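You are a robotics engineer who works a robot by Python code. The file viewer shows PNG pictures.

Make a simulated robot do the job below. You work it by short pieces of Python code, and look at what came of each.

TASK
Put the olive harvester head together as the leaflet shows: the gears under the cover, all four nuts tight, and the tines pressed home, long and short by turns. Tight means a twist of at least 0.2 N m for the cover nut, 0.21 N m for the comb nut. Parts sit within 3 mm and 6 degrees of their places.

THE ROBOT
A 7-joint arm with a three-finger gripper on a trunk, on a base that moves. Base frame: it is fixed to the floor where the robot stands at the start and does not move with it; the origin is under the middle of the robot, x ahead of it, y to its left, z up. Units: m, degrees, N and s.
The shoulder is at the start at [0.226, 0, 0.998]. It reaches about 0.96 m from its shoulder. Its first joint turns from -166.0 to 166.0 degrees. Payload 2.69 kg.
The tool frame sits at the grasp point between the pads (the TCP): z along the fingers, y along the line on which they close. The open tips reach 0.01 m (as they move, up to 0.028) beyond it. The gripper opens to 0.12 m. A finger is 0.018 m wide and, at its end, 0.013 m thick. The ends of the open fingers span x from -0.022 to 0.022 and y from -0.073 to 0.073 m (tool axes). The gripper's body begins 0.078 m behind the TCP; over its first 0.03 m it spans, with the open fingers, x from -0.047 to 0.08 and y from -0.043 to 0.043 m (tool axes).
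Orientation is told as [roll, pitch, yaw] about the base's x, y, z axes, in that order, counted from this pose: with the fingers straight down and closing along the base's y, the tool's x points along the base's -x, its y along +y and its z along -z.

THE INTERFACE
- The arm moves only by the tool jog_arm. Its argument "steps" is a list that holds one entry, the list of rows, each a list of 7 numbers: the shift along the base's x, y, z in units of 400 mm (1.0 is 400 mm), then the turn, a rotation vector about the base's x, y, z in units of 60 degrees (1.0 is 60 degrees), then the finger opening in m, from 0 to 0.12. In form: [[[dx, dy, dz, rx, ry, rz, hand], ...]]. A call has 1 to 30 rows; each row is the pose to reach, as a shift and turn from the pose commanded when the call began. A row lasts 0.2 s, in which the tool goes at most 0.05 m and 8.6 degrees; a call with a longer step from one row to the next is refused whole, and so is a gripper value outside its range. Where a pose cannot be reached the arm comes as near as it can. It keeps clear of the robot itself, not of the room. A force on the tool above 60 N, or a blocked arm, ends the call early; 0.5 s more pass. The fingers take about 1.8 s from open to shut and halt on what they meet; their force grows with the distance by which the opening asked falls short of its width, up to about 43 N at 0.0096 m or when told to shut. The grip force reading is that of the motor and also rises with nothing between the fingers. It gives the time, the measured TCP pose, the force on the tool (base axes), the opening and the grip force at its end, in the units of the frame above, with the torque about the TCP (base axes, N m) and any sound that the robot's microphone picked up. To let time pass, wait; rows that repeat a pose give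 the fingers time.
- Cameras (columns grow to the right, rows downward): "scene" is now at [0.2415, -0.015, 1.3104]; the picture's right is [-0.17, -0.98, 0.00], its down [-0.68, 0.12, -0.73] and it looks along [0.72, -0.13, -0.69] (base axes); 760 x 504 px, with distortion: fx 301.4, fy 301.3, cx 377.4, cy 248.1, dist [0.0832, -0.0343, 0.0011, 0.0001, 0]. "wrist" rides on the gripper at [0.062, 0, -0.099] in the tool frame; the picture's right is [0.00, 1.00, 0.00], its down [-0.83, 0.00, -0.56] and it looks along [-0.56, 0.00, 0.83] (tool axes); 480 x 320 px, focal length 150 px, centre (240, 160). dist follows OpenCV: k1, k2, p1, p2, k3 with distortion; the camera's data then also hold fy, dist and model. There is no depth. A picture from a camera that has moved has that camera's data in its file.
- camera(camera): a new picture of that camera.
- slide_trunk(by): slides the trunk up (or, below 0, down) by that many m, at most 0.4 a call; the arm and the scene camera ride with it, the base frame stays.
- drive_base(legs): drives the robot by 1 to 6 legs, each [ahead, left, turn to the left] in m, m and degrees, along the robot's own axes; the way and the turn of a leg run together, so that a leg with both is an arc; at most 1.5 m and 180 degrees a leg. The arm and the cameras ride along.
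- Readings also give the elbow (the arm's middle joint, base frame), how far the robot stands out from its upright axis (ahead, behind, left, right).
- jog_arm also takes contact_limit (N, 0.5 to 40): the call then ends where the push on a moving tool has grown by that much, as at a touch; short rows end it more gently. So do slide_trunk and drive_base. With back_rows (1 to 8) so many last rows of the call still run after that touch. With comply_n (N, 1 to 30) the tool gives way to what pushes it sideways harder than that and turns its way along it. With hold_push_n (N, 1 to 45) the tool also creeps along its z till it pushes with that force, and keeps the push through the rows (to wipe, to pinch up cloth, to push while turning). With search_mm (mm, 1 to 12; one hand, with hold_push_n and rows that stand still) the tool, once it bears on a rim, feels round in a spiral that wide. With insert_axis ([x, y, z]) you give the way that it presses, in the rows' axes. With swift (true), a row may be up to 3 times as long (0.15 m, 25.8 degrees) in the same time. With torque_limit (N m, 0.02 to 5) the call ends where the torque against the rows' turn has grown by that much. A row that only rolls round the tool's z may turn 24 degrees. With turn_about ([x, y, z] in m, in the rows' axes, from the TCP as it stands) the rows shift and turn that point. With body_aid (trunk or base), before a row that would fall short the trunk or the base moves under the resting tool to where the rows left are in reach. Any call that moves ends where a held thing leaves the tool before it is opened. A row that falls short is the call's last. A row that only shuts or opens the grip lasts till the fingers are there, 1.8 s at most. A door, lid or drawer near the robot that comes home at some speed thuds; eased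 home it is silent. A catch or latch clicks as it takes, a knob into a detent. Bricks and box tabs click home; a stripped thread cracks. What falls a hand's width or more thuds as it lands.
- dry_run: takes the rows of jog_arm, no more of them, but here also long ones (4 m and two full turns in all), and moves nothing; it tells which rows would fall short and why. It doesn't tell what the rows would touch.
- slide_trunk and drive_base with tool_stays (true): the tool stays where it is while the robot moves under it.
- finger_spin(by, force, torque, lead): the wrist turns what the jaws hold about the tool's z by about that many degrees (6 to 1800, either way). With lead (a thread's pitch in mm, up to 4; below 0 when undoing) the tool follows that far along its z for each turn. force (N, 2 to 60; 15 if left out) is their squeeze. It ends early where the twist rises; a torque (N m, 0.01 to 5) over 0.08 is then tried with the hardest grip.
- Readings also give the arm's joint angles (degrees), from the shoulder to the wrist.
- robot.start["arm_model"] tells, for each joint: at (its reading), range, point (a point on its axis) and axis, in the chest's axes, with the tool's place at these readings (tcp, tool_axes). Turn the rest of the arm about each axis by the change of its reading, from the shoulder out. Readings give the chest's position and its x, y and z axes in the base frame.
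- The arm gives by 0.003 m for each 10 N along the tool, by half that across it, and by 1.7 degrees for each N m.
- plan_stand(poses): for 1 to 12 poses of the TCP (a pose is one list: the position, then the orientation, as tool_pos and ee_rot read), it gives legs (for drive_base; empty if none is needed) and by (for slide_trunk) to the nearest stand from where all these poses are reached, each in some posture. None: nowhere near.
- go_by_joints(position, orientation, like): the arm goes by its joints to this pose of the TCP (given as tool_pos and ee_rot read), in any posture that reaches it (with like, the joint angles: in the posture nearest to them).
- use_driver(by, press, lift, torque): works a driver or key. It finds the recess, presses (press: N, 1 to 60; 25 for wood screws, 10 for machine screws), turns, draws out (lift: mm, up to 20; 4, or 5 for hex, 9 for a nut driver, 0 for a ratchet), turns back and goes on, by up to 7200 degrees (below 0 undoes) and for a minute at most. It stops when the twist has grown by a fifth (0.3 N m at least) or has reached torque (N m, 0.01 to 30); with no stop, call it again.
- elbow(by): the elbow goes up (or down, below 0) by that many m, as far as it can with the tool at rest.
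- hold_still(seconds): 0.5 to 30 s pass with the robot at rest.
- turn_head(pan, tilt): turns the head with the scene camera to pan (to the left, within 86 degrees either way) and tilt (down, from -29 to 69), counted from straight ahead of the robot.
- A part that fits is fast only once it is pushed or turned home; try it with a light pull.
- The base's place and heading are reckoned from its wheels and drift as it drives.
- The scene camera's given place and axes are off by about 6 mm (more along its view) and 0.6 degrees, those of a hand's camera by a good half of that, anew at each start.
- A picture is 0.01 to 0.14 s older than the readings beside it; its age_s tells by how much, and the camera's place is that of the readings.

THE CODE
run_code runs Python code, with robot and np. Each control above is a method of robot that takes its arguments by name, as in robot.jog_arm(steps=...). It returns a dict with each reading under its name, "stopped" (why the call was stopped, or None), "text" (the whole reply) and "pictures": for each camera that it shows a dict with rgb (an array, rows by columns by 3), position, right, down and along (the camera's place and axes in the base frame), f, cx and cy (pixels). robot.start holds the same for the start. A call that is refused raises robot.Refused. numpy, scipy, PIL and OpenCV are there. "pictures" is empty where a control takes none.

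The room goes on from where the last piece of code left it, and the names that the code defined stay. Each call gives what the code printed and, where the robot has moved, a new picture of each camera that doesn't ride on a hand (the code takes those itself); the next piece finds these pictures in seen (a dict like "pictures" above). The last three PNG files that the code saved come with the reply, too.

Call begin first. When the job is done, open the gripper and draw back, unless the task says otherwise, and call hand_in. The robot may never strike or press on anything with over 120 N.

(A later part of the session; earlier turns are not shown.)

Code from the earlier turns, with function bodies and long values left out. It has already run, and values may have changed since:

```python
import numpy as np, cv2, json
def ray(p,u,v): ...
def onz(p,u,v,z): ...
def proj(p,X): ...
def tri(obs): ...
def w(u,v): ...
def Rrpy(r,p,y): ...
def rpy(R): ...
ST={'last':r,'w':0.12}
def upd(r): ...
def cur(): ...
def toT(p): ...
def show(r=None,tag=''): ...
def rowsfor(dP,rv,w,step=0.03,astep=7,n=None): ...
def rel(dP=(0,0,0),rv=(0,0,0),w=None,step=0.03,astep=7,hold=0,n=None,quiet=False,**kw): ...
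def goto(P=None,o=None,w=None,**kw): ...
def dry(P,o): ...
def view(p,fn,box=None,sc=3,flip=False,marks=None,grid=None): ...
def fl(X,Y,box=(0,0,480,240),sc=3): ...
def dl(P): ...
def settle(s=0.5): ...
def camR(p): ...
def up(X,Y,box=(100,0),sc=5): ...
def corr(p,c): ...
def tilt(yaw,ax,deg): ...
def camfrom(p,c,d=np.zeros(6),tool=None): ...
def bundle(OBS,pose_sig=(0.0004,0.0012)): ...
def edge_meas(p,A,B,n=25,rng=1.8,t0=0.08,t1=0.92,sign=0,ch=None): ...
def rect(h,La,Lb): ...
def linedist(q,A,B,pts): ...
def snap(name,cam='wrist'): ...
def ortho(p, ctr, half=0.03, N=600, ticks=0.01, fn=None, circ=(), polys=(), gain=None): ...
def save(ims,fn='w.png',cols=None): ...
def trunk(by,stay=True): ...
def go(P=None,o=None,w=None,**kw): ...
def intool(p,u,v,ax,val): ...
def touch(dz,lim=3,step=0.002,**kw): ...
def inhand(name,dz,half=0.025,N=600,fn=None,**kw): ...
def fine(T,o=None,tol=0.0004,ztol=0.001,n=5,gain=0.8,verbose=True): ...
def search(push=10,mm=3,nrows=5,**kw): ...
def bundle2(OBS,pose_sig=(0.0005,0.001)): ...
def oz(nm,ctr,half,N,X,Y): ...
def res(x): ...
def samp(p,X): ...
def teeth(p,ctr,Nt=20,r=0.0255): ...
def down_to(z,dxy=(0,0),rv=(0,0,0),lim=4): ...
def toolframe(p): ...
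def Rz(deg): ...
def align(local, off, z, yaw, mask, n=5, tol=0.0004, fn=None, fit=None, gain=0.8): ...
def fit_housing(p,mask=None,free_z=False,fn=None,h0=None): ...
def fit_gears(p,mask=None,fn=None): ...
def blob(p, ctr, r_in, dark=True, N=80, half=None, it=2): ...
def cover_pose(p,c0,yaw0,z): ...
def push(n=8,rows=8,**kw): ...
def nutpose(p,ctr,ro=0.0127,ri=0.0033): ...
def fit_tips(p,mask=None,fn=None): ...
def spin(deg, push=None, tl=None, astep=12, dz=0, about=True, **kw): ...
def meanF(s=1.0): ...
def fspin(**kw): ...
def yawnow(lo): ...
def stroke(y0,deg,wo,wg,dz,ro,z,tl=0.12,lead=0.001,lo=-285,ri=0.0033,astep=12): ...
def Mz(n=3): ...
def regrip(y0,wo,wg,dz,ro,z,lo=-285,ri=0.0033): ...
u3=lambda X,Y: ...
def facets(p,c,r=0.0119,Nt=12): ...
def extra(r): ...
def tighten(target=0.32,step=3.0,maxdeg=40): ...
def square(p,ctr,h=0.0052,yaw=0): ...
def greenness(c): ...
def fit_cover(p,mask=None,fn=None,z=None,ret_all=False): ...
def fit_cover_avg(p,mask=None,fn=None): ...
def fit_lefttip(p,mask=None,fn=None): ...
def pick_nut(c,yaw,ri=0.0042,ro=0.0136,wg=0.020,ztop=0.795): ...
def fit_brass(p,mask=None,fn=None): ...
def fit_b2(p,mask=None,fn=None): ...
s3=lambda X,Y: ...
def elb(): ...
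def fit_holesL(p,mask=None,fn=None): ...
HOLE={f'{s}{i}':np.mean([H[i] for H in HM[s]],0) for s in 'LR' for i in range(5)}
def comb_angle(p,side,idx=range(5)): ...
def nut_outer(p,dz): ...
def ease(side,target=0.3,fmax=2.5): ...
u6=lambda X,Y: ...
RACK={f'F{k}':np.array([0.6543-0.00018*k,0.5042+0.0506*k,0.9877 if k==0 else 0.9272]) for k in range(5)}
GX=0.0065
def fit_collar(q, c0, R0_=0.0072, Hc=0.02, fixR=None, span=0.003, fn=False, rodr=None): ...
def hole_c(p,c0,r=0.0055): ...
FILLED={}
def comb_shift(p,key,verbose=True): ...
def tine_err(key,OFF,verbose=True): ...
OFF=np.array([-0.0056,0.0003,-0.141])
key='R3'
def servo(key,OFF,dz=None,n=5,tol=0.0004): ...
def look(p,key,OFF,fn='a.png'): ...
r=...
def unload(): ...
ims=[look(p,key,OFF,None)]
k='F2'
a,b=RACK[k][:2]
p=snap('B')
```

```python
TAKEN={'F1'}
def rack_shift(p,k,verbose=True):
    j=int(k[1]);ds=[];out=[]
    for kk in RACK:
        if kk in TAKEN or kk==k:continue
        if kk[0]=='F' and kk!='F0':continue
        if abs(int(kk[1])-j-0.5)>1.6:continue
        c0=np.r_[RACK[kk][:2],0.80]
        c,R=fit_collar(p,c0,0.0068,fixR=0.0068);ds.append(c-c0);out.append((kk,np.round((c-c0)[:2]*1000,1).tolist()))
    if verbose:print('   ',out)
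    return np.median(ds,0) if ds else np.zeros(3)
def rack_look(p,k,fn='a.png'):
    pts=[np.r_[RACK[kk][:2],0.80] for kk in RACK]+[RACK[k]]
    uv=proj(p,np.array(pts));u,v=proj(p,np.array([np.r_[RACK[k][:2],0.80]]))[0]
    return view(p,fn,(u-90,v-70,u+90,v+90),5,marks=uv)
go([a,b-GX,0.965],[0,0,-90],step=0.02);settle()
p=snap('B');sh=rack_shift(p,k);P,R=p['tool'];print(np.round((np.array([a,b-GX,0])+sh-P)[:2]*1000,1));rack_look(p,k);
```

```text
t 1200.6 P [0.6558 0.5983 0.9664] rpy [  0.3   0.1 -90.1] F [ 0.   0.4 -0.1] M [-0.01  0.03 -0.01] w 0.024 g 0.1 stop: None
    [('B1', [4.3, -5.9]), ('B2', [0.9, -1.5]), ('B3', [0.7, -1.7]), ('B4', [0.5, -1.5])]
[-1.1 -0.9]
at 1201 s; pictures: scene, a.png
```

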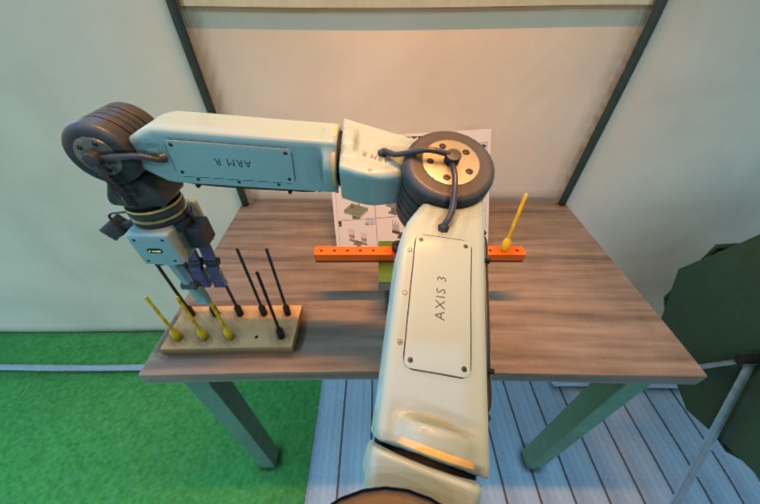

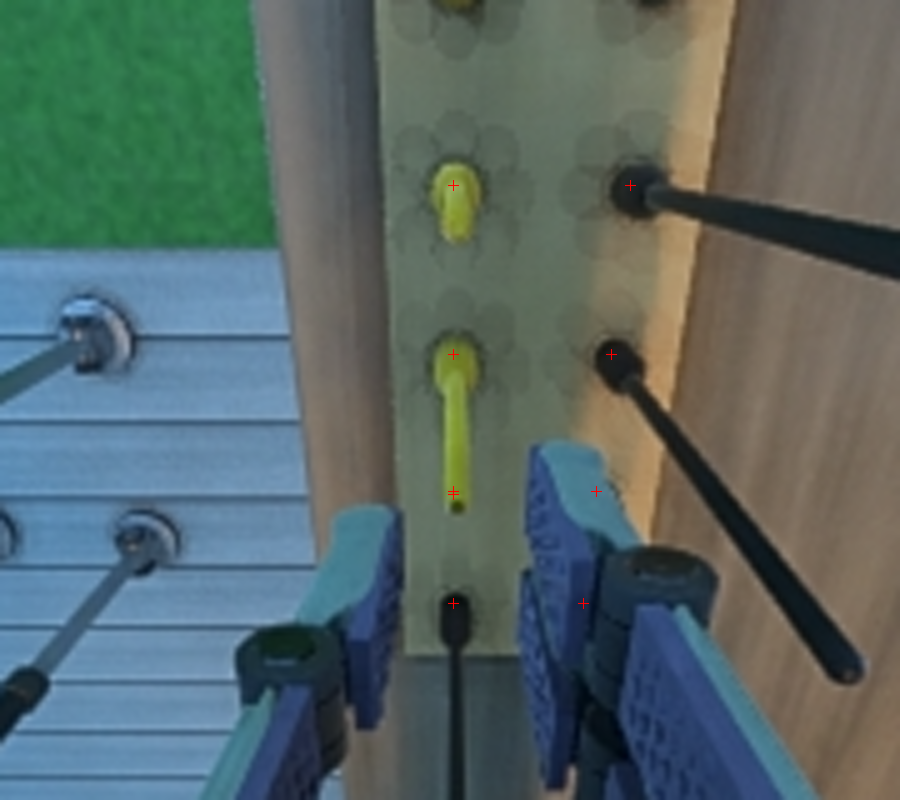

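```python
def rack_err(k,verbose=False):
    p=snap('B');sh=rack_shift(p,k,verbose);P,R=p['tool'];a,b=RACK[k][:2]
    # rod seen from the tool: want it at tool x = GX, y = 0 at the collar's height too
    e=(np.array([a,b-GX,0])+sh-P)*[1,1,0];print(' rack err',np.round(e[:2]*1000,1));return e,p
def grab(k,z):
    down_to(z,lim=3)
    for it in range(3):
        e,p=rack_err(k,it==0)
        if np.hypot(*e[:2])<0.0007:break
        rel(e*0.8,hold=1,quiet=True)
    return p
p=grab(k,0.924);show();elb();rack_look(p,k);
```

```text
t 1203.4 P [0.6531 0.5997 0.9235] rpy [  0.3   0.1 -90.1] F [ 0.1 -0.3 -1.1] M [-0.02 -0.01  0.01] w 0.024 g 0.0 stop: None
    [('B1', [-3.1, -2.7]), ('B2', [-0.5, -1.0]), ('B3', [-0.8, -0.9]), ('B4', [-0.8, -0.9])]
 rack err [ 0.1 -1.8]
 rack err [ 0.3 -0.2]
 t 1204.0 P [0.653  0.5978 0.9244] rpy [  0.3   0.2 -90.1] F [ 0.4 -0.9  0.3] M [ 0.01  0.02 -0.03] w 0.024 g 0.1 stop: None
  elbow [0.629  0.2374 1.1472] [17.5, 107.6, -84.0, 107.7, -71.7, 90.1, 1.6] chest z 1.0352
at 1204 s; pictures: scene, a.png
```

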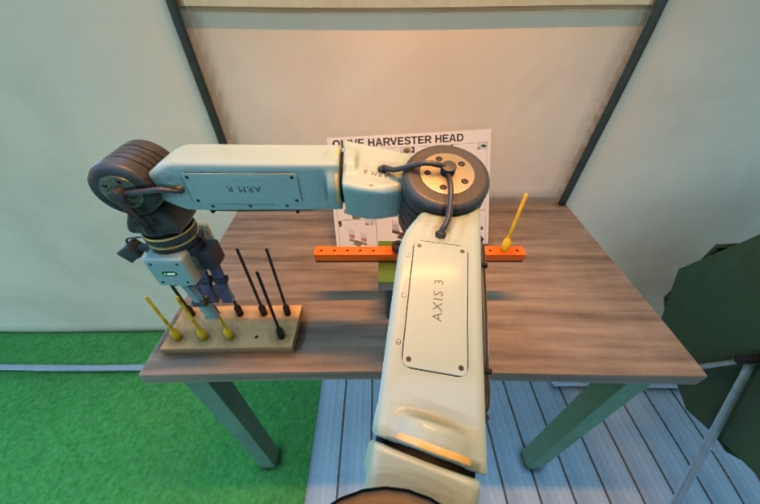

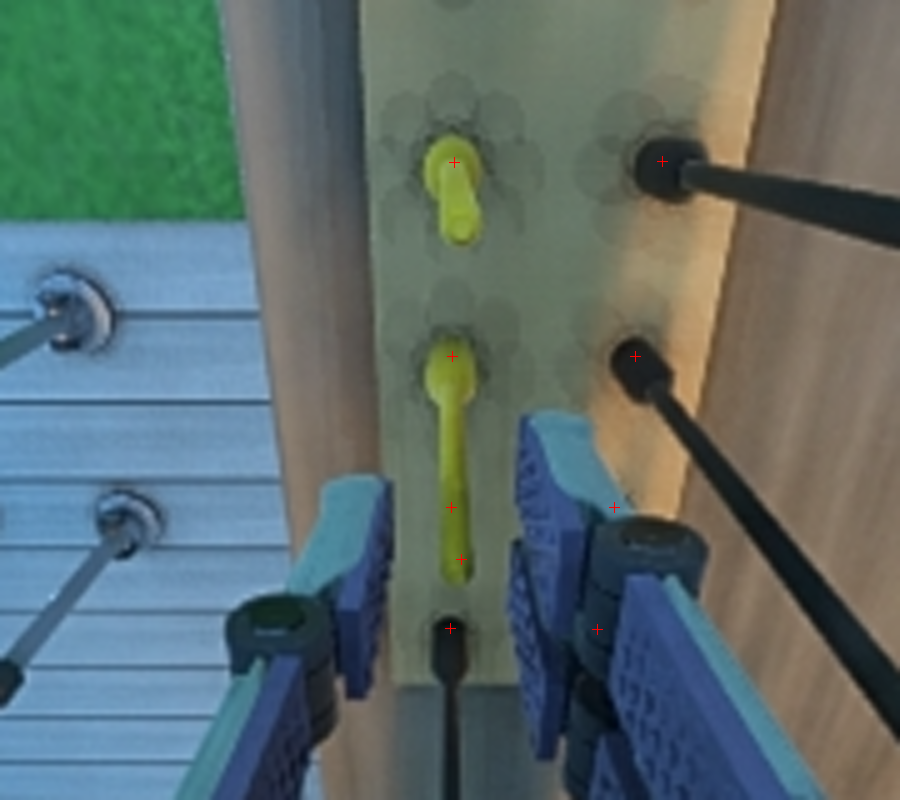

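```python
def lift_out(k):
    r=rel(w=0.0,hold=3);assert 0.003<r['width']<0.008,r['width']
    Pg,_=cur()
    r=rel([0,0,0.03],step=0.005,contact_limit=8);assert not r['stopped']
    TAKEN.add(k);return Pg[2]
zg=lift_out(k);zb=0.80-zg;print('zb',zb)
P,R=cur();go([P[0],P[1],1.03],[0,0,-90]);go([0.60,P[1],1.10],[0,0,-90])
go([0.60,0.35,1.12],[0,0,-45])
key='R1';H=HOLE[key]
go([0.66,H[1],1.12],[0,0,0]);go([H[0]+0.0056,H[1],1.10],[0,0,0],step=0.02);settle();elb()
p=snap('A');c,R_=fit_collar(toolframe(p),[-0.0056,0.0003,zb]);print(c,R_)
OFF=np.array([c[0],c[1],zb-0.019]);look(p,key,OFF);
```

```text
t 1205.6 P [0.653  0.5978 0.9244] rpy [  0.2  -0.4 -90.1] F [-0.6 -1.  -0.1] M [-0.    0.01 -0.01] w 0.0057 g 41.7 stop: None
 t 1207.2 P [0.6529 0.599  0.9536] rpy [  0.2  -0.3 -90.2] F [-0.3 -0.   0.6] M [ 0.02 -0.04 -0.03] w 0.0057 g 41.7 stop: None
zb -0.12439999999999996
 t 1208.2 P [0.6557 0.5978 1.03  ] rpy [ -0.3   0.2 -89.5] F [0.5 0.5 0. ] M [-0.01 -0.01  0.  ] w 0.0057 g 41.6 stop: None
 t 1209.3 P [0.599  0.5993 1.1006] rpy [  0.2   0.  -90.1] F [ 0.5 -0.2  0.1] M [-0.03 -0.04  0.01] w 0.0057 g 41.6 stop: None
 t 1211.5 P [0.5996 0.3499 1.1197] rpy [ -0.   -0.2 -45.2] F [0.5 0.4 0.8] M [-0.01 -0.05  0.02] w 0.0057 g 41.1 stop: None
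 t 1213.7 P [0.663  0.1164 1.1188] rpy [-0.2  0.4  0.4] F [-0.6  0.2 -0.1] M [-0.02 -0.01 -0.01] w 0.0057 g 40.9 stop: None
 t 1215.3 P [0.7675 0.114  1.1001] rpy [ 0.1 -0.1 -0.2] F [-0.1  0.1  0. ] M [-0.02 -0.01  0.01] w 0.0057 g 41.5 stop: None
  elbow [0.4515 0.0157 1.1835] [66.7, 112.3, -68.5, 80.8, -69.7, 113.1, -156.8] chest z 1.033
[-0.0068  0.0002 -0.1244] 0.00729689738630596
at 1216 s; pictures: scene, a.png
```

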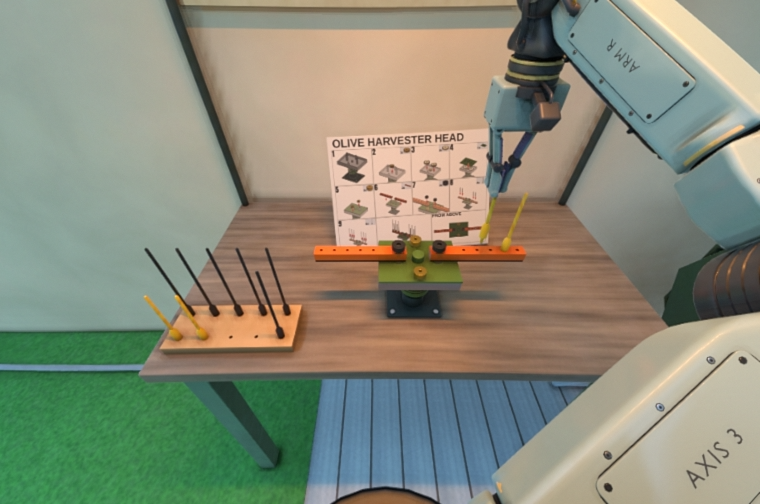

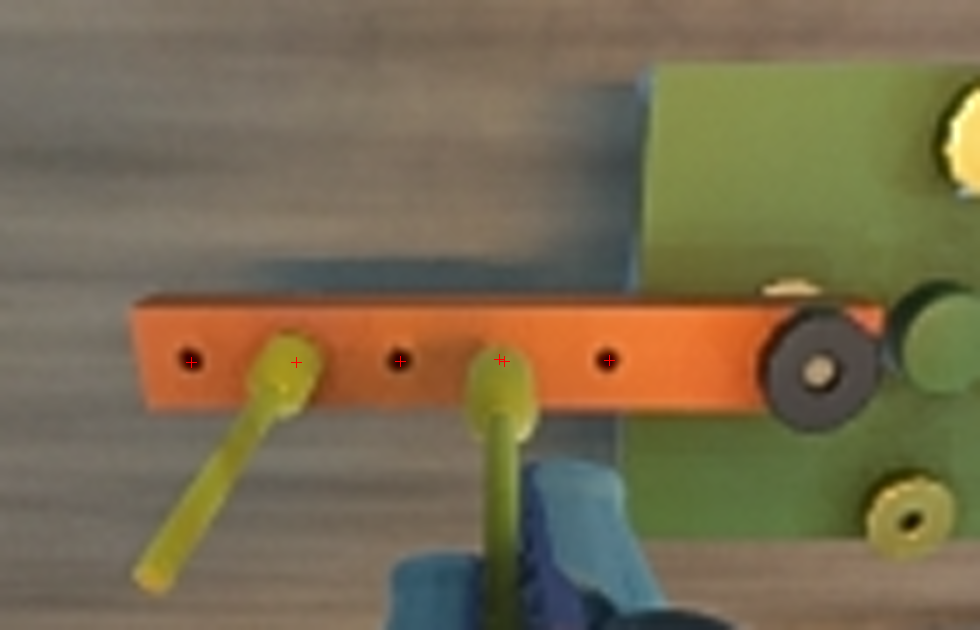

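```python
OFF=np.array([c[0],c[1],zb-0.017])
e,p=servo(key,OFF,dz=0.005)
r=touch(0.016,lim=3,step=0.0015)
e,p=tine_err(key,OFF);print(np.round(e*1000,1));look(p,key,OFF);
```

```text
[('R0', [-0.0, -0.6]), ('R2', [-0.1, -0.1]), ('R4', [-0.6, -0.0])]
 err [  4.4   1.3 -18.2]
 err [-0.1  0.1 -5.6]
 t 1219.2 P [0.7712 0.1177 1.0753] rpy [-0.  -0.2 -0.3] F [ 0.2 -0.6 -0.7] M [-0.07 -0.09 -0.05] w 0.0057 g 41.9 stop: stopped in row 11: the force on the tool changed by as much as was asked; the commanded pose now lies on the row's line, as far along as the tool got
    [('R0', [-0.2, 1.2]), ('R2', [-0.3, 1.3]), ('R4', [-0.9, 1.4])]
[-0.1 -0.9  6.6]
at 1219 s; pictures: scene, a.png
```

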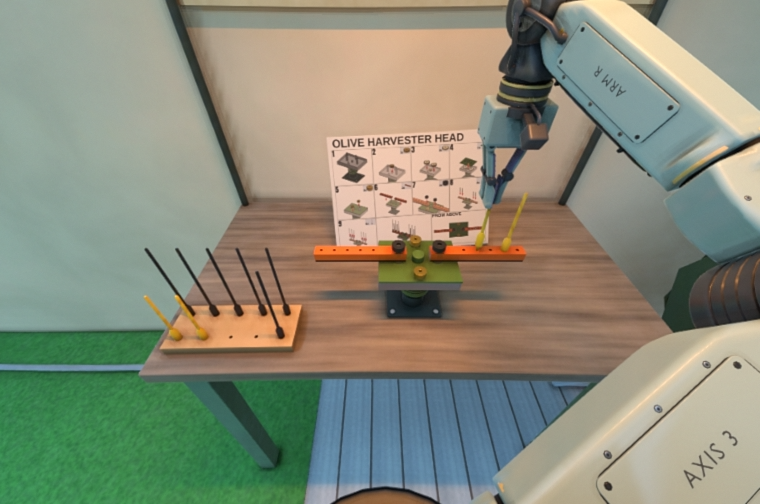

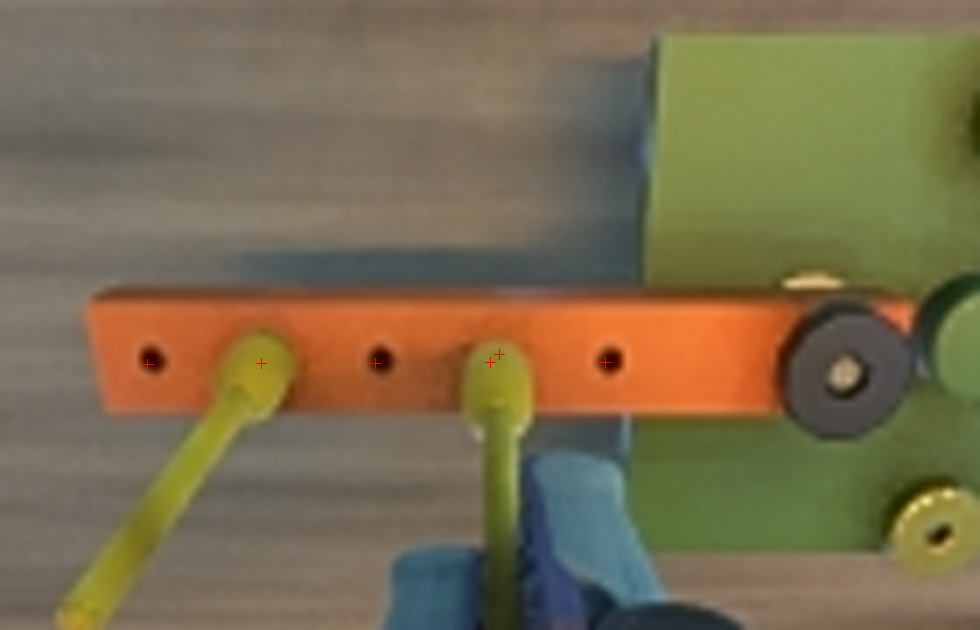

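```python
def fz():return ST['last']['contact_force'][2]
def press_home(key,OFF,fmax=22):
    snapped=False
    e,p=tine_err(key,OFF,False);print(' start',np.round(e*1000,1))
    if np.hypot(*e[:2])>0.0007:rel(e*[0.8,0.8,0],hold=1,quiet=True)
    if e[2]<0.013:
        r=rel([0,0,-(0.015-e[2])],step=0.0015,contact_limit=7);snapped|='heard' in r
        e,p=tine_err(key,OFF,False);print(' mid',np.round(e*1000,1))
        if e[2]<0.010:print('NOT IN');return False
        if np.hypot(*e[:2])>0.0007:rel(e*[0.8,0.8,0],hold=1,quiet=True)
    for i in range(12):
        r=rel([0,0,-0.002],hold=1,n=1);snapped|=('snap' in str(r.get('heard','')))
        if (snapped and fz()>13) or fz()>fmax:break
    print(' snapped',snapped)
    return snapped
def pulltest():
    r=rel([0,0,fz()*0.0005+0.001],n=2,hold=1)
    for i in range(5):
        if fz()<-3:break
        r=rel([0,0,0.0013],hold=1,n=1)
    ok=fz()<-3;print(' pull holds',ok)
    rel([0,0,fz()*0.0004-0.001],n=1,hold=1)
    return ok
ok=press_home(key,OFF)
if ok:ok=pulltest()
e,p=tine_err(key,OFF);print(np.round(e*1000,1));look(p,key,OFF);
```

```text
start [-0.1 -0.8  6.6]
 t 1221.4 P [0.7719 0.1154 1.0686] rpy [-0.  -0.2 -0.2] F [ 0.8 -0.5  3.4] M [-0.02 -0.06 -0.02] w 0.0057 g 41.3 stop: None
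 mid [-0.3 -0.4 13.3]
 t 1221.8 P [0.7725 0.117  1.0681] rpy [-0.1 -0.3 -0.1] F [0.4 0.3 4.3] M [-0.03 -0.06  0.01] w 0.0057 g 41.6 stop: None
 t 1222.3 P [0.7709 0.1161 1.068 ] rpy [-0.1 -0.3 -0.1] F [ 1.1 -0.6  6.3] M [-0.02 -0.06  0.01] w 0.0057 g 41.8 stop: None
 t 1222.8 P [0.7695 0.1157 1.0671] rpy [-0.2 -0.4 -0.2] F [ 1.1 -1.3  9.6] M [-0.04 -0.03  0.02] w 0.0057 g 41.2 stop: None
 t 1223.3 P [0.7712 0.1165 1.065 ] rpy [-0.2 -0.3 -0.2] F [-0.7 -0.4 11.7] M [-0.06  0.07  0.02] w 0.0057 g 41.3 stop: None
 t 1223.9 P [0.7722 0.1169 1.0609] rpy [ 0.  -0.4 -0.1] F [0.3 0.3 8.5] M [ 0.02 -0.03  0.01] w 0.0057 g 41.5 stop: None heard: snap
 t 1224.3 P [0.7718 0.1172 1.0608] rpy [-0.  -0.4  0. ] F [ 0.6 -0.2 12.4] M [-0.06 -0.02 -0.01] w 0.0057 g 41.2 stop: None
 t 1224.8 P [0.7709 0.1164 1.0614] rpy [-0.1 -0.5  0. ] F [ 1.2 -0.9 14.9] M [-0.1   0.01 -0.01] w 0.0057 g 41.3 stop: None
 snapped True
 t 1225.7 P [0.7702 0.1148 1.0609] rpy [ 0.   0.  -0.2] F [ 0.8  0.8 -1.3] M [0. 0. 0.] w 0.0057 g 42.2 stop: None
 t 1226.1 P [0.7703 0.1147 1.061 ] rpy [ 0.1  0.1 -0.2] F [-0.7  0.3 -4.5] M [ 0.01 -0.01  0.04] w 0.0057 g 41.2 stop: None
 pull holds True
 t 1226.8 P [0.7702 0.1148 1.0609] rpy [ 0.   0.  -0.2] F [-0.3 -0.4  2. ] M [-0.    0.09  0.02] w 0.0057 g 41.3 stop: None
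    [('R0', [-1.7, -1.6]), ('R2', [-1.8, -1.0]), ('R4', [-2.4, -0.8])]
[-0.  -0.3 21. ]
at 1227 s; pictures: scene, a.png
```

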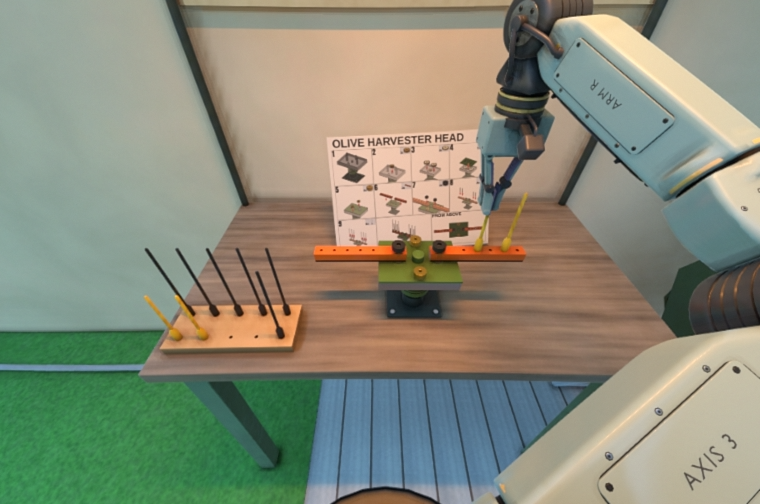

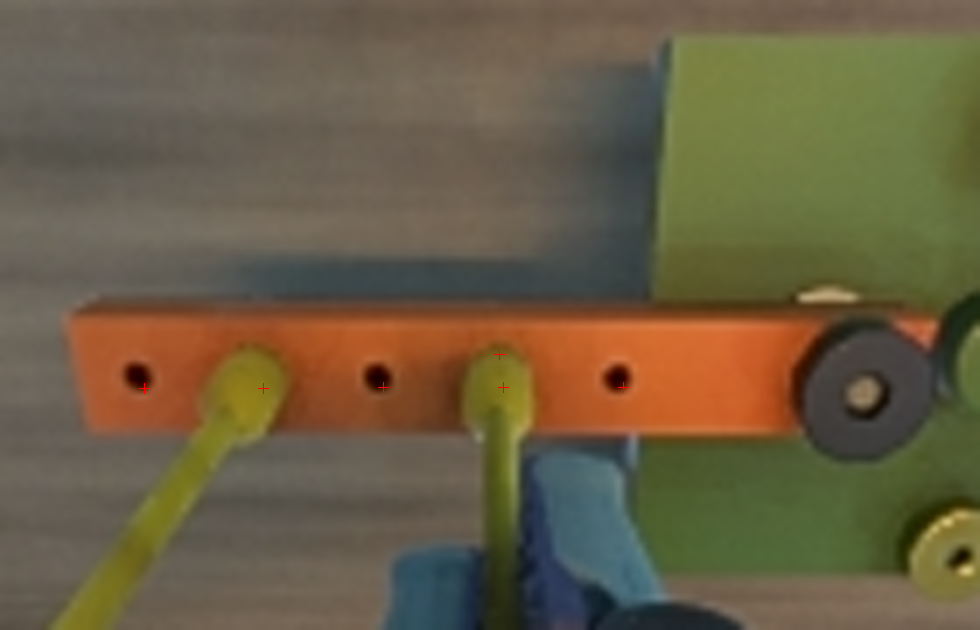

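```python
def release(key,kind,w=0.02,up=0.05):
    rel(w=w,hold=2);rel([0,0,up],step=0.015);FILLED[key]=kind
    p=snap('A');return p
p=release(key,'short');ims=[look(p,key,OFF,None)];print('comb',comb_angle(p,'R',[0,2,4])[0])
P,R=cur();go([0.655,P[1],1.12],[0,0,0],w=0.024)
k='F3';a,b=RACK[k][:2]
go([a,0.35,1.12],[0,0,-45]);go([a,b-GX,1.10],[0,0,-90]);go([a,b-GX,1.035],[0,0,-90]);settle()
go([a,b-GX,0.965],[0,0,-90],step=0.02);settle();elb()
e,p=rack_err(k,True);assert np.hypot(*e[:2])<0.004
rel(e*0.8,quiet=True)
p=grab(k,0.924);show();elb();rack_look(p,k,'b.png');save(ims,'a.png')
```

```text
t 1227.7 P [0.7716 0.1155 1.062 ] rpy [ 0.   0.  -0.2] F [-0.2  0.5 -0.9] M [-0.    0.01 -0.01] w 0.0199 g 0.1 stop: None
 t 1228.9 P [0.7704 0.1158 1.1103] rpy [ 0.   0.  -0.1] F [ 0.1  0.1 -0.2] M [-0.01  0.03  0.02] w 0.0199 g 0.0 stop: None
comb 0.14802551339687106
 t 1230.2 P [0.6571 0.1151 1.1184] rpy [-0.1 -0.3 -0.2] F [ 0.5 -1.1 -0.5] M [-0.02  0.02 -0.07] w 0.0238 g 0.1 stop: None
 t 1232.3 P [0.6527 0.3517 1.121 ] rpy [  0.2   0.3 -45.1] F [-0.2  0.5 -0.2] M [-0.01  0.02 -0.02] w 0.0238 g 0.2 stop: None
 t 1234.8 P [0.6535 0.6485 1.0993] rpy [ -0.2  -0.5 -89.8] F [0.4 0.6 0.3] M [ 0.   -0.06 -0.02] w 0.0238 g 0.1 stop: None
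 t 1235.8 P [0.6537 0.6487 1.0362] rpy [  0.4   0.4 -89.8] F [ 0.1  1.1 -0.2] M [-0.02 -0.01 -0.01] w 0.0238 g 0.0 stop: None
 t 1237.5 P [0.6551 0.6508 0.9659] rpy [  0.1  -0.1 -90.5] F [-1.3 -0.   0. ] M [ 0.01 -0.02 -0.03] w 0.0238 g 0.1 stop: None
  elbow [0.631  0.2922 1.1602] [8.4, 109.7, -82.4, 97.4, -69.4, 94.6, 1.9] chest z 1.0329
    [('B2', [2.6, -2.2]), ('B3', [0.5, -1.0]), ('B4', [0.4, -0.9])]
 rack err [-0.8 -2.2]
 t 1240.6 P [0.652  0.648  0.9243] rpy [  0.    0.  -90.5] F [0.9 0.3 0.4] M [0.03 0.03 0.02] w 0.0238 g 0.1 stop: None
    [('B2', [1.3, -4.0]), ('B3', [-1.2, -2.2]), ('B4', [-1.2, -2.3])]
 rack err [ 0.5 -0.8]
 rack err [0.6 0.2]
 t 1241.1 P [0.6532 0.6483 0.9247] rpy [  0.1  -0.  -90.5] F [0.1 0.  0.9] M [-0.03  0.01 -0.01] w 0.0238 g 0.1 stop: None
  elbow [0.6347 0.2858 1.1401] [9.1, 107.0, -85.4, 100.5, -72.4, 91.2, 3.1] chest z 1.0329
at 1241 s; pictures: scene, b.png, a.png
```

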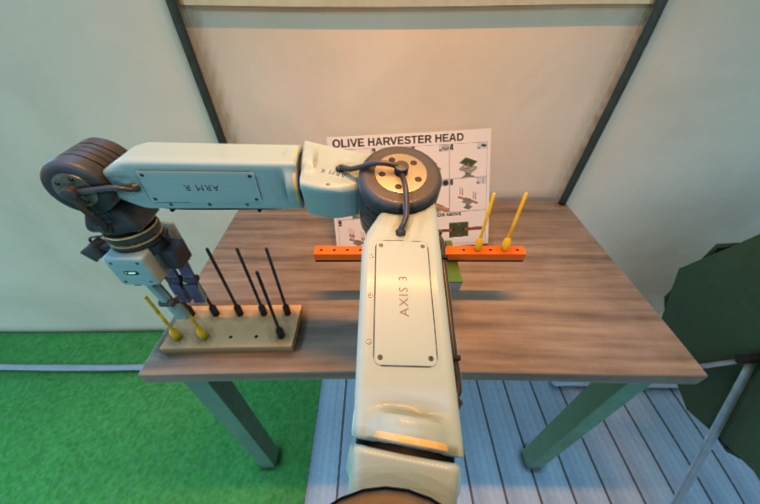

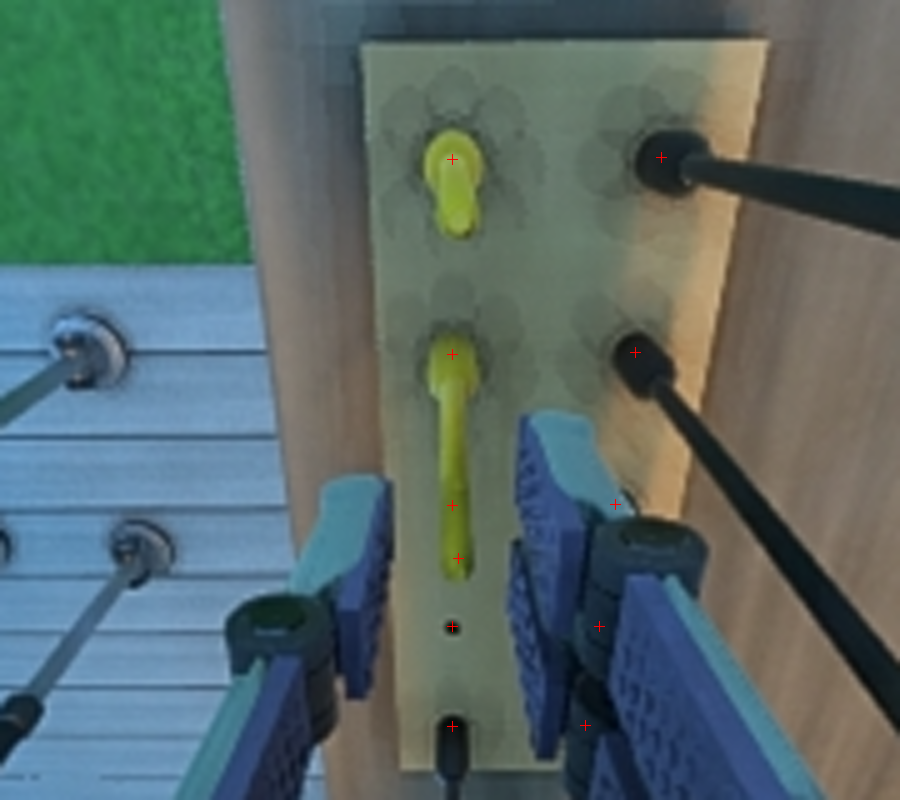

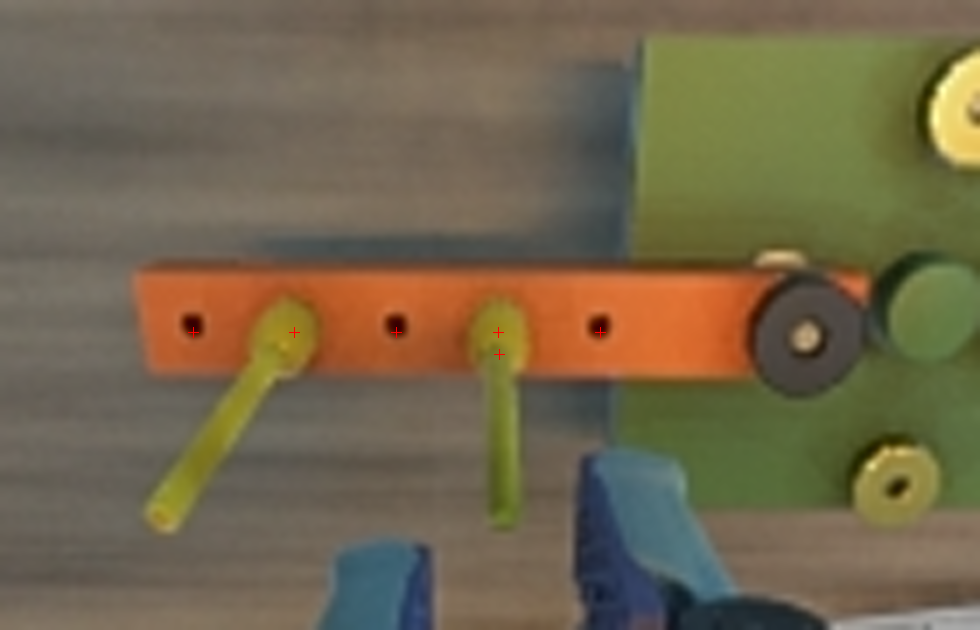

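```python
zg=lift_out(k);zb=0.80-zg;print('zb',zb)
P,R=cur();go([P[0],P[1],1.03],[0,0,-90]);go([0.60,P[1],1.10],[0,0,-90])
key='L1';H=HOLE[key]
go([0.60,0.42,1.12],[0,0,-30])
go([0.66,H[1],1.12],[0,0,0]);go([H[0]+0.0056,H[1],1.10],[0,0,0],step=0.02);settle();elb()
p=snap('A');c,R_=fit_collar(toolframe(p),[-0.0056,0.0003,zb]);print(c,R_)
OFF=np.array([c[0],c[1],zb-0.017])
e,p=servo(key,OFF,dz=0.005)
c,R_=fit_collar(toolframe(p),[-0.0056,0.0003,zb]);print(c,R_)
look(p,key,OFF);
```

```text
t 1242.9 P [0.6532 0.6484 0.9247] rpy [  0.1  -0.  -90.5] F [ 1.3 -0.4 -0.1] M [ 0.03  0.04 -0.03] w 0.0056 g 41.7 stop: None
 t 1244.5 P [0.6546 0.6471 0.9547] rpy [  0.1  -0.  -90.5] F [-0.6 -0.1  0.1] M [ 0.01 -0.01  0.01] w 0.0056 g 41.4 stop: None
zb -0.12469999999999992
 t 1245.5 P [0.6515 0.6475 1.0292] rpy [  0.    0.  -89.8] F [ 0.1  0.2 -0.1] M [ 0.01 -0.02  0.01] w 0.0056 g 41.7 stop: None
 t 1246.6 P [0.6008 0.6483 1.0989] rpy [  0.1  -0.1 -89.8] F [ 0.1  0.1 -0.3] M [-0.01 -0.   -0.04] w 0.0056 g 41.2 stop: None
 t 1248.8 P [0.6016 0.4175 1.1226] rpy [ -0.5  -0.4 -30.1] F [ 0.4 -0.1  0.5] M [-0.04  0.02  0.  ] w 0.0056 g 42.0 stop: None
 t 1250.3 P [0.659  0.3494 1.1178] rpy [ 0.1  0.4 -0. ] F [-0.   0.3 -0.1] M [-0.01  0.03  0.  ] w 0.0056 g 41.1 stop: None
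 t 1251.9 P [0.7722 0.3478 1.1   ] rpy [0.1 0.1 0. ] F [-0.5  1.4  0.1] M [-0.03  0.01  0.03] w 0.0056 g 41.0 stop: None
  elbow [0.5451 0.0999 1.1898] [44.4, 113.4, -67.4, 87.9, -65.6, 111.5, -126.6] chest z 1.0339
[-0.0073  0.0003 -0.1247] 0.00719607461210684
    [('L0', [0.5, -0.6]), ('L2', [0.6, -0.8]), ('L3', [0.5, -0.8]), ('L4', [0.5, -0.8])]
 err [ -0.7  -1.3 -17.7]
 err [ 0.5  0.1 -4.9]
 err [ 0.4 -0.1 -5. ]
 err [-0.7 -0.2 -4.6]
 err [ 0.5 -0.1 -6.3]
[-0.0068  0.0002 -0.1247] 0.007416635009443683
at 1255 s; pictures: scene, a.png
```

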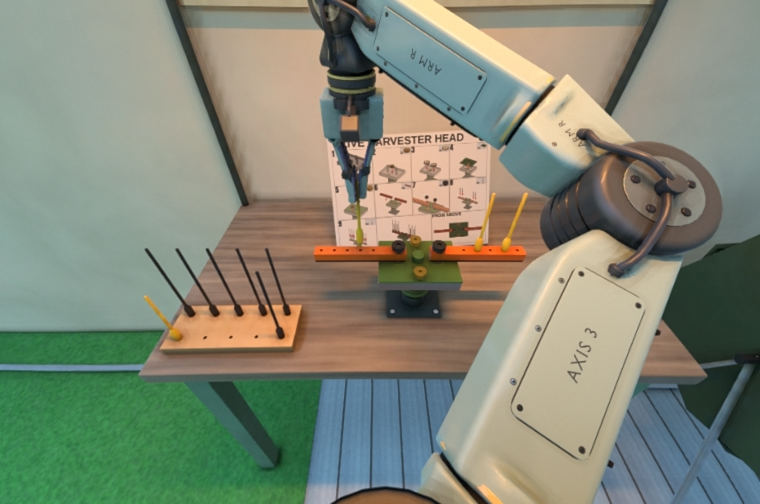

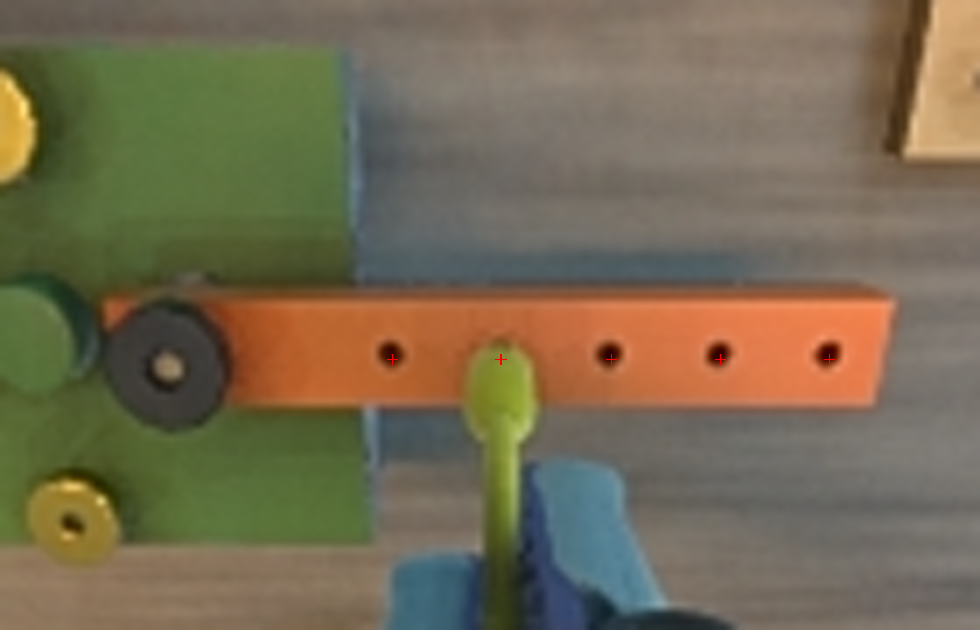

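```python
def insert(key,OFF):
    e,p=tine_err(key,OFF,False);print(' pre',np.round(e*1000,1))
    r=touch(0.011-e[2],lim=3.5,step=0.0015)
    e,p=tine_err(key,OFF,False);print(' in',np.round(e*1000,1))
    if e[2]<0.005 and fz()>1.5:
        print('on the rim?');return False
    ok=press_home(key,OFF)
    if ok:ok=pulltest()
    e,p=tine_err(key,OFF,False);print(' end',np.round(e*1000,1));look(p,key,OFF)
    return ok
ok=insert(key,OFF);print(ok)
```

```text
pre [ 0.3 -0.3 -4.4]
 t 1257.6 P [0.7702 0.346  1.0733] rpy [ 0.1 -0.2 -0.1] F [0.4 0.6 1.4] M [ 0.03 -0.1  -0.01] w 0.0056 g 41.5 stop: None
 in [-0.5 -0.2  8.9]
 start [-0.5 -0.2  8.9]
 t 1259.0 P [0.7703 0.3459 1.0681] rpy [ 0.  -0.1 -0.1] F [-0.  -0.7  4.3] M [-0.04 -0.07  0.01] w 0.0056 g 41.0 stop: None
 mid [-0.5 -0.2 14.1]
 t 1259.6 P [0.77   0.3479 1.0685] rpy [ 0.  -0.1 -0.1] F [0.1 0.9 6.2] M [-0.06 -0.08  0.03] w 0.0056 g 40.8 stop: None
 t 1260.1 P [0.7694 0.3464 1.0653] rpy [ 0.1 -0.2 -0.1] F [1.3 0.2 9.1] M [-0.04 -0.05 -0.01] w 0.0056 g 41.4 stop: None
 t 1260.6 P [0.7698 0.3477 1.0649] rpy [ 0.1  0.  -0.1] F [-0.   0.6 12.1] M [-0.04  0.1  -0.02] w 0.0056 g 41.9 stop: None
 t 1261.2 P [0.7693 0.3475 1.0622] rpy [-0.  -0.1 -0. ] F [ 0.8 -0.2  8.7] M [-0.06 -0.04  0.03] w 0.0056 g 41.0 stop: None heard: snap
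 t 1261.6 P [0.7694 0.3477 1.0618] rpy [0. 0. 0.] F [ 0.4 -1.1 12.7] M [-0.13  0.05  0.02] w 0.0056 g 41.8 stop: None
 t 1262.2 P [0.7694 0.3473 1.0617] rpy [ 0.2  0.  -0.1] F [ 1.  -0.7 15.8] M [-0.04 -0.01  0.04] w 0.0056 g 41.2 stop: None
 snapped True
 t 1263.1 P [0.7704 0.3469 1.0619] rpy [ 0.3  0.1 -0.1] F [ 0.3 -0.2 -4.6] M [ 0.06  0.02 -0.02] w 0.0056 g 42.1 stop: None
 pull holds True
 t 1263.6 P [0.7704 0.3471 1.0618] rpy [ 0.2  0.1 -0.1] F [-0.7 -0.3  2.5] M [ 0.02  0.09 -0.05] w 0.0056 g 41.7 stop: None
 end [ 0.3 -0.3 20.4]
True
at 1264 s; pictures: scene, a.png
```

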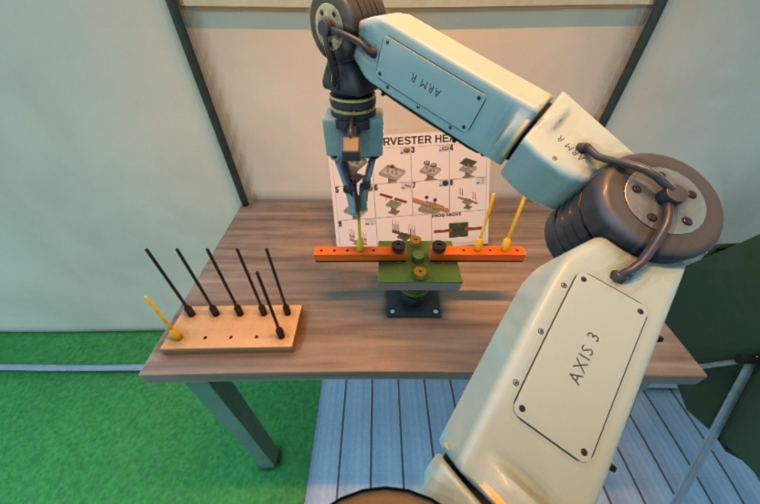

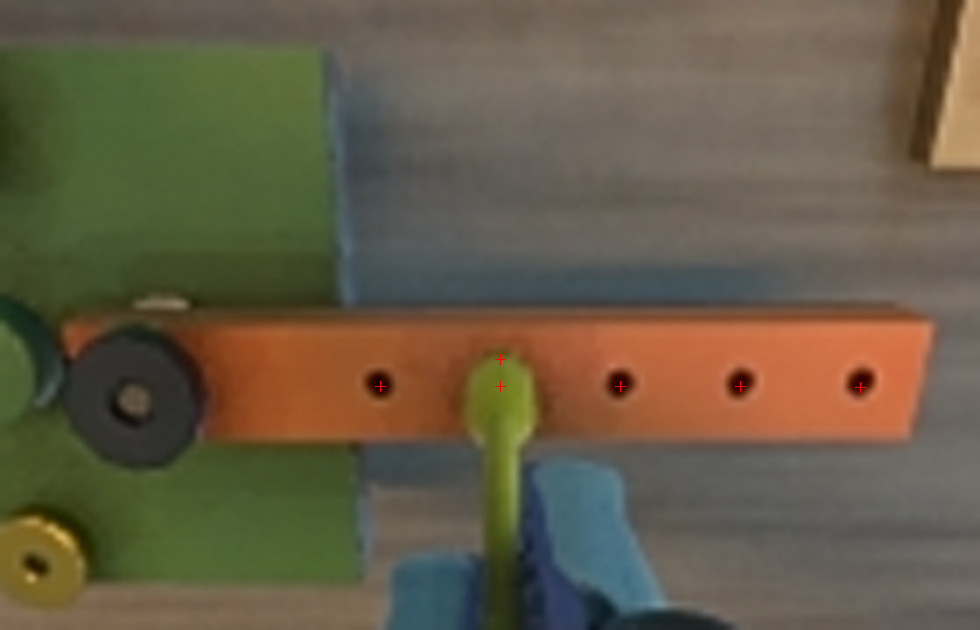

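```python
p=release(key,'short');ims=[look(p,key,OFF,None)];print('comb',comb_angle(p,'L',[0,2,3,4])[0])
P,R=cur();go([0.655,P[1],1.12],[0,0,0],w=0.024)
k='F4';a,b=RACK[k][:2]
go([a,b-GX,1.10],[0,0,-90]);go([a,b-GX,1.035],[0,0,-90]);settle()
go([a,b-GX,0.965],[0,0,-90],step=0.02);settle();elb()
def rack_shift(p,k,verbose=True):
    j=int(k[1]);ds=[];out=[]
    for kk in RACK:
        d=int(kk[1])-j
        if kk==k:continue
        c0=np.r_[RACK[kk][:2],0.80]
        if kk in TAKEN:
            if (kk[0]==k[0] and abs(d)==1) or (kk[0]!=k[0] and d in (0,1)):
                if kk[0]==k[0] and d==-1:continue
                c,am=hole_c(p,c0)
                if c is None or am<0.3:continue
            else:continue
        else:
            if (kk[0]=='F' and kk!='F0') or d not in (0,1,2):continue
            c,R=fit_collar(p,c0,0.0068,fixR=0.0068)
        if np.abs(c-c0).max()<0.004:ds.append(c-c0)
        out.append((kk,np.round((c-c0)[:2]*1000,1).tolist()))
    if verbose:print('   ',out)
    return np.median(ds,0) if ds else np.zeros(3)
e,p=rack_err(k,True);assert np.hypot(*e[:2])<0.004
rel(e*0.8,quiet=True)
p=grab(k,0.924);show();elb();rack_look(p,k,'b.png');save(ims,'a.png')
```

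```text
t 1264.6 P [0.77  0.346 1.061] rpy [ 0.1  0.1 -0.1] F [0.7 0.6 0.5] M [-0.02  0.01 -0.01] w 0.02 g 0.0 stop: None
 t 1265.8 P [0.7699 0.3479 1.1094] rpy [ 0.2  0.1 -0.1] F [-0.2 -0.1  0. ] M [-0.    0.03  0.04] w 0.02 g 0.0 stop: None
comb 0.3942335227147164
 t 1267.0 P [0.654  0.3481 1.1234] rpy [-0.4 -0.7 -0. ] F [ 0.3 -0.1  0.5] M [-0.04  0.01  0.01] w 0.024 g 0.0 stop: None
 t 1270.1 P [0.6552 0.6995 1.096 ] rpy [ -0.1   0.3 -90. ] F [-0.  -0.2 -0.9] M [ 0.01 -0.02  0.03] w 0.024 g 0.1 stop: None
 t 1271.2 P [0.651  0.6987 1.0375] rpy [  0.5   0.5 -89.9] F [-0.2 -0.1 -0.4] M [-0.01 -0.    0.04] w 0.024 g 0.2 stop: None
 t 1273.0 P [0.6551 0.7007 0.966 ] rpy [ -0.1  -0.1 -89.9] F [ 0.8  0.6 -0.7] M [ 0.03 -0.01  0.  ] w 0.024 g 0.1 stop: None
  elbow [0.6249 0.3443 1.1671] [0.0, 111.8, -87.5, 88.8, -68.2, 92.8, 0.2] chest z 1.0345
    [('B4', [-1.7, -2.5])]
 rack err [-3.3 -3.1]
Traceback (most recent call last):
  File "code134", line 25, in <module>
    e,p=rack_err(k,True);assert np.hypot(*e[:2])<0.004
                                ^^^^^^^^^^^^^^^^^^^^^^
AssertionError
at 1273 s; pictures: scene
```

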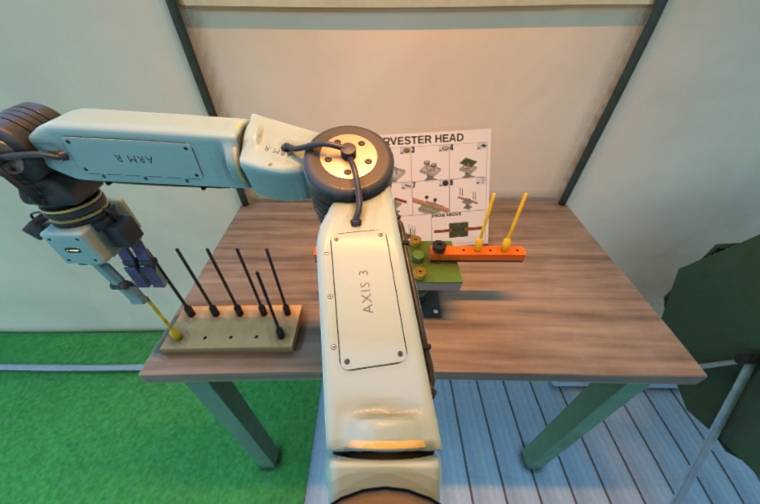

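```python
rack_look(p,k,'b.png');save(ims,'a.png')
for kk in ['F3','F2','F1']:
    c0=np.r_[RACK[kk][:2],0.80];c,am=hole_c(p,c0);print(kk,np.round((c-c0)*1000,1),am)
```

```text
Traceback (most recent call last):
  File "code135", line 3, in <module>
    c0=np.r_[RACK[kk][:2],0.80];c,am=hole_c(p,c0);print(kk,np.round((c-c0)*1000,1),am)
                                                                     ~^~~
TypeError: unsupported operand type(s) for -: 'NoneType' and 'float'
at 1273 s; pictures: b.png, a.png
```

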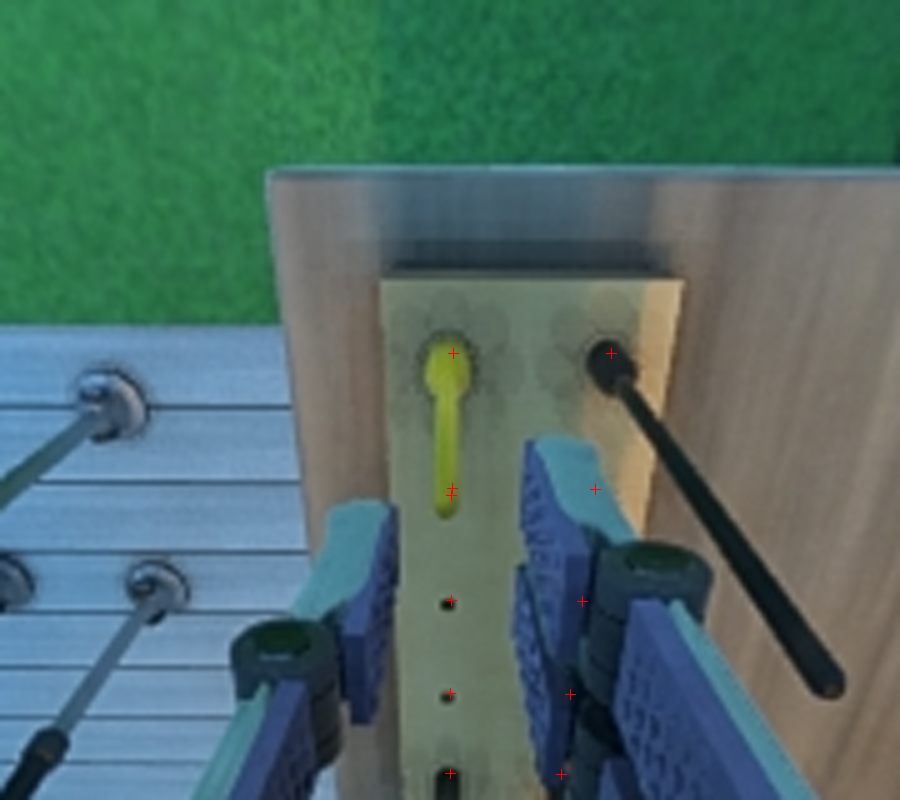

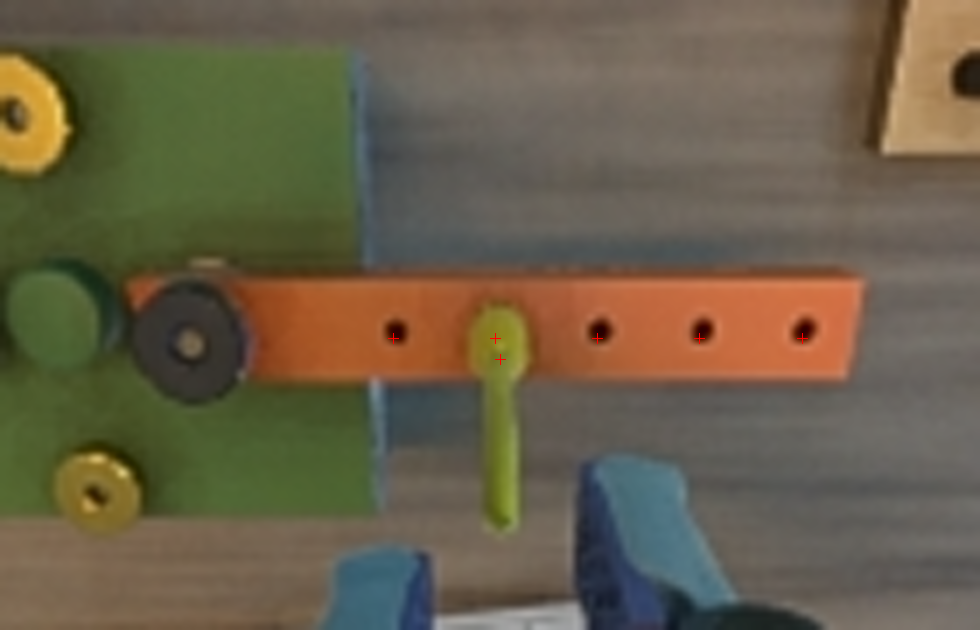

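```python
rel(e*0.7,quiet=True)
p=grab(k,0.924);show();elb();rack_look(p,k,'b.png');
```

```text
t 1276.3 P [0.653  0.6976 0.9233] rpy [ -0.2  -0.1 -89.9] F [-0.8  0.1 -0.6] M [-0.01 -0.    0.01] w 0.024 g 0.0 stop: None
    [('B4', [-0.6, -2.6])]
 rack err [ 0.  -0.1]
 t 1276.3 P [0.653  0.6976 0.9233] rpy [ -0.2  -0.1 -89.9] F [-0.8  0.1 -0.6] M [-0.01 -0.    0.01] w 0.024 g 0.0 stop: None
  elbow [0.6332 0.3383 1.1513] [0.8, 109.1, -90.0, 92.5, -70.9, 89.2, 1.9] chest z 1.0345
at 1276 s; pictures: scene, b.png
```

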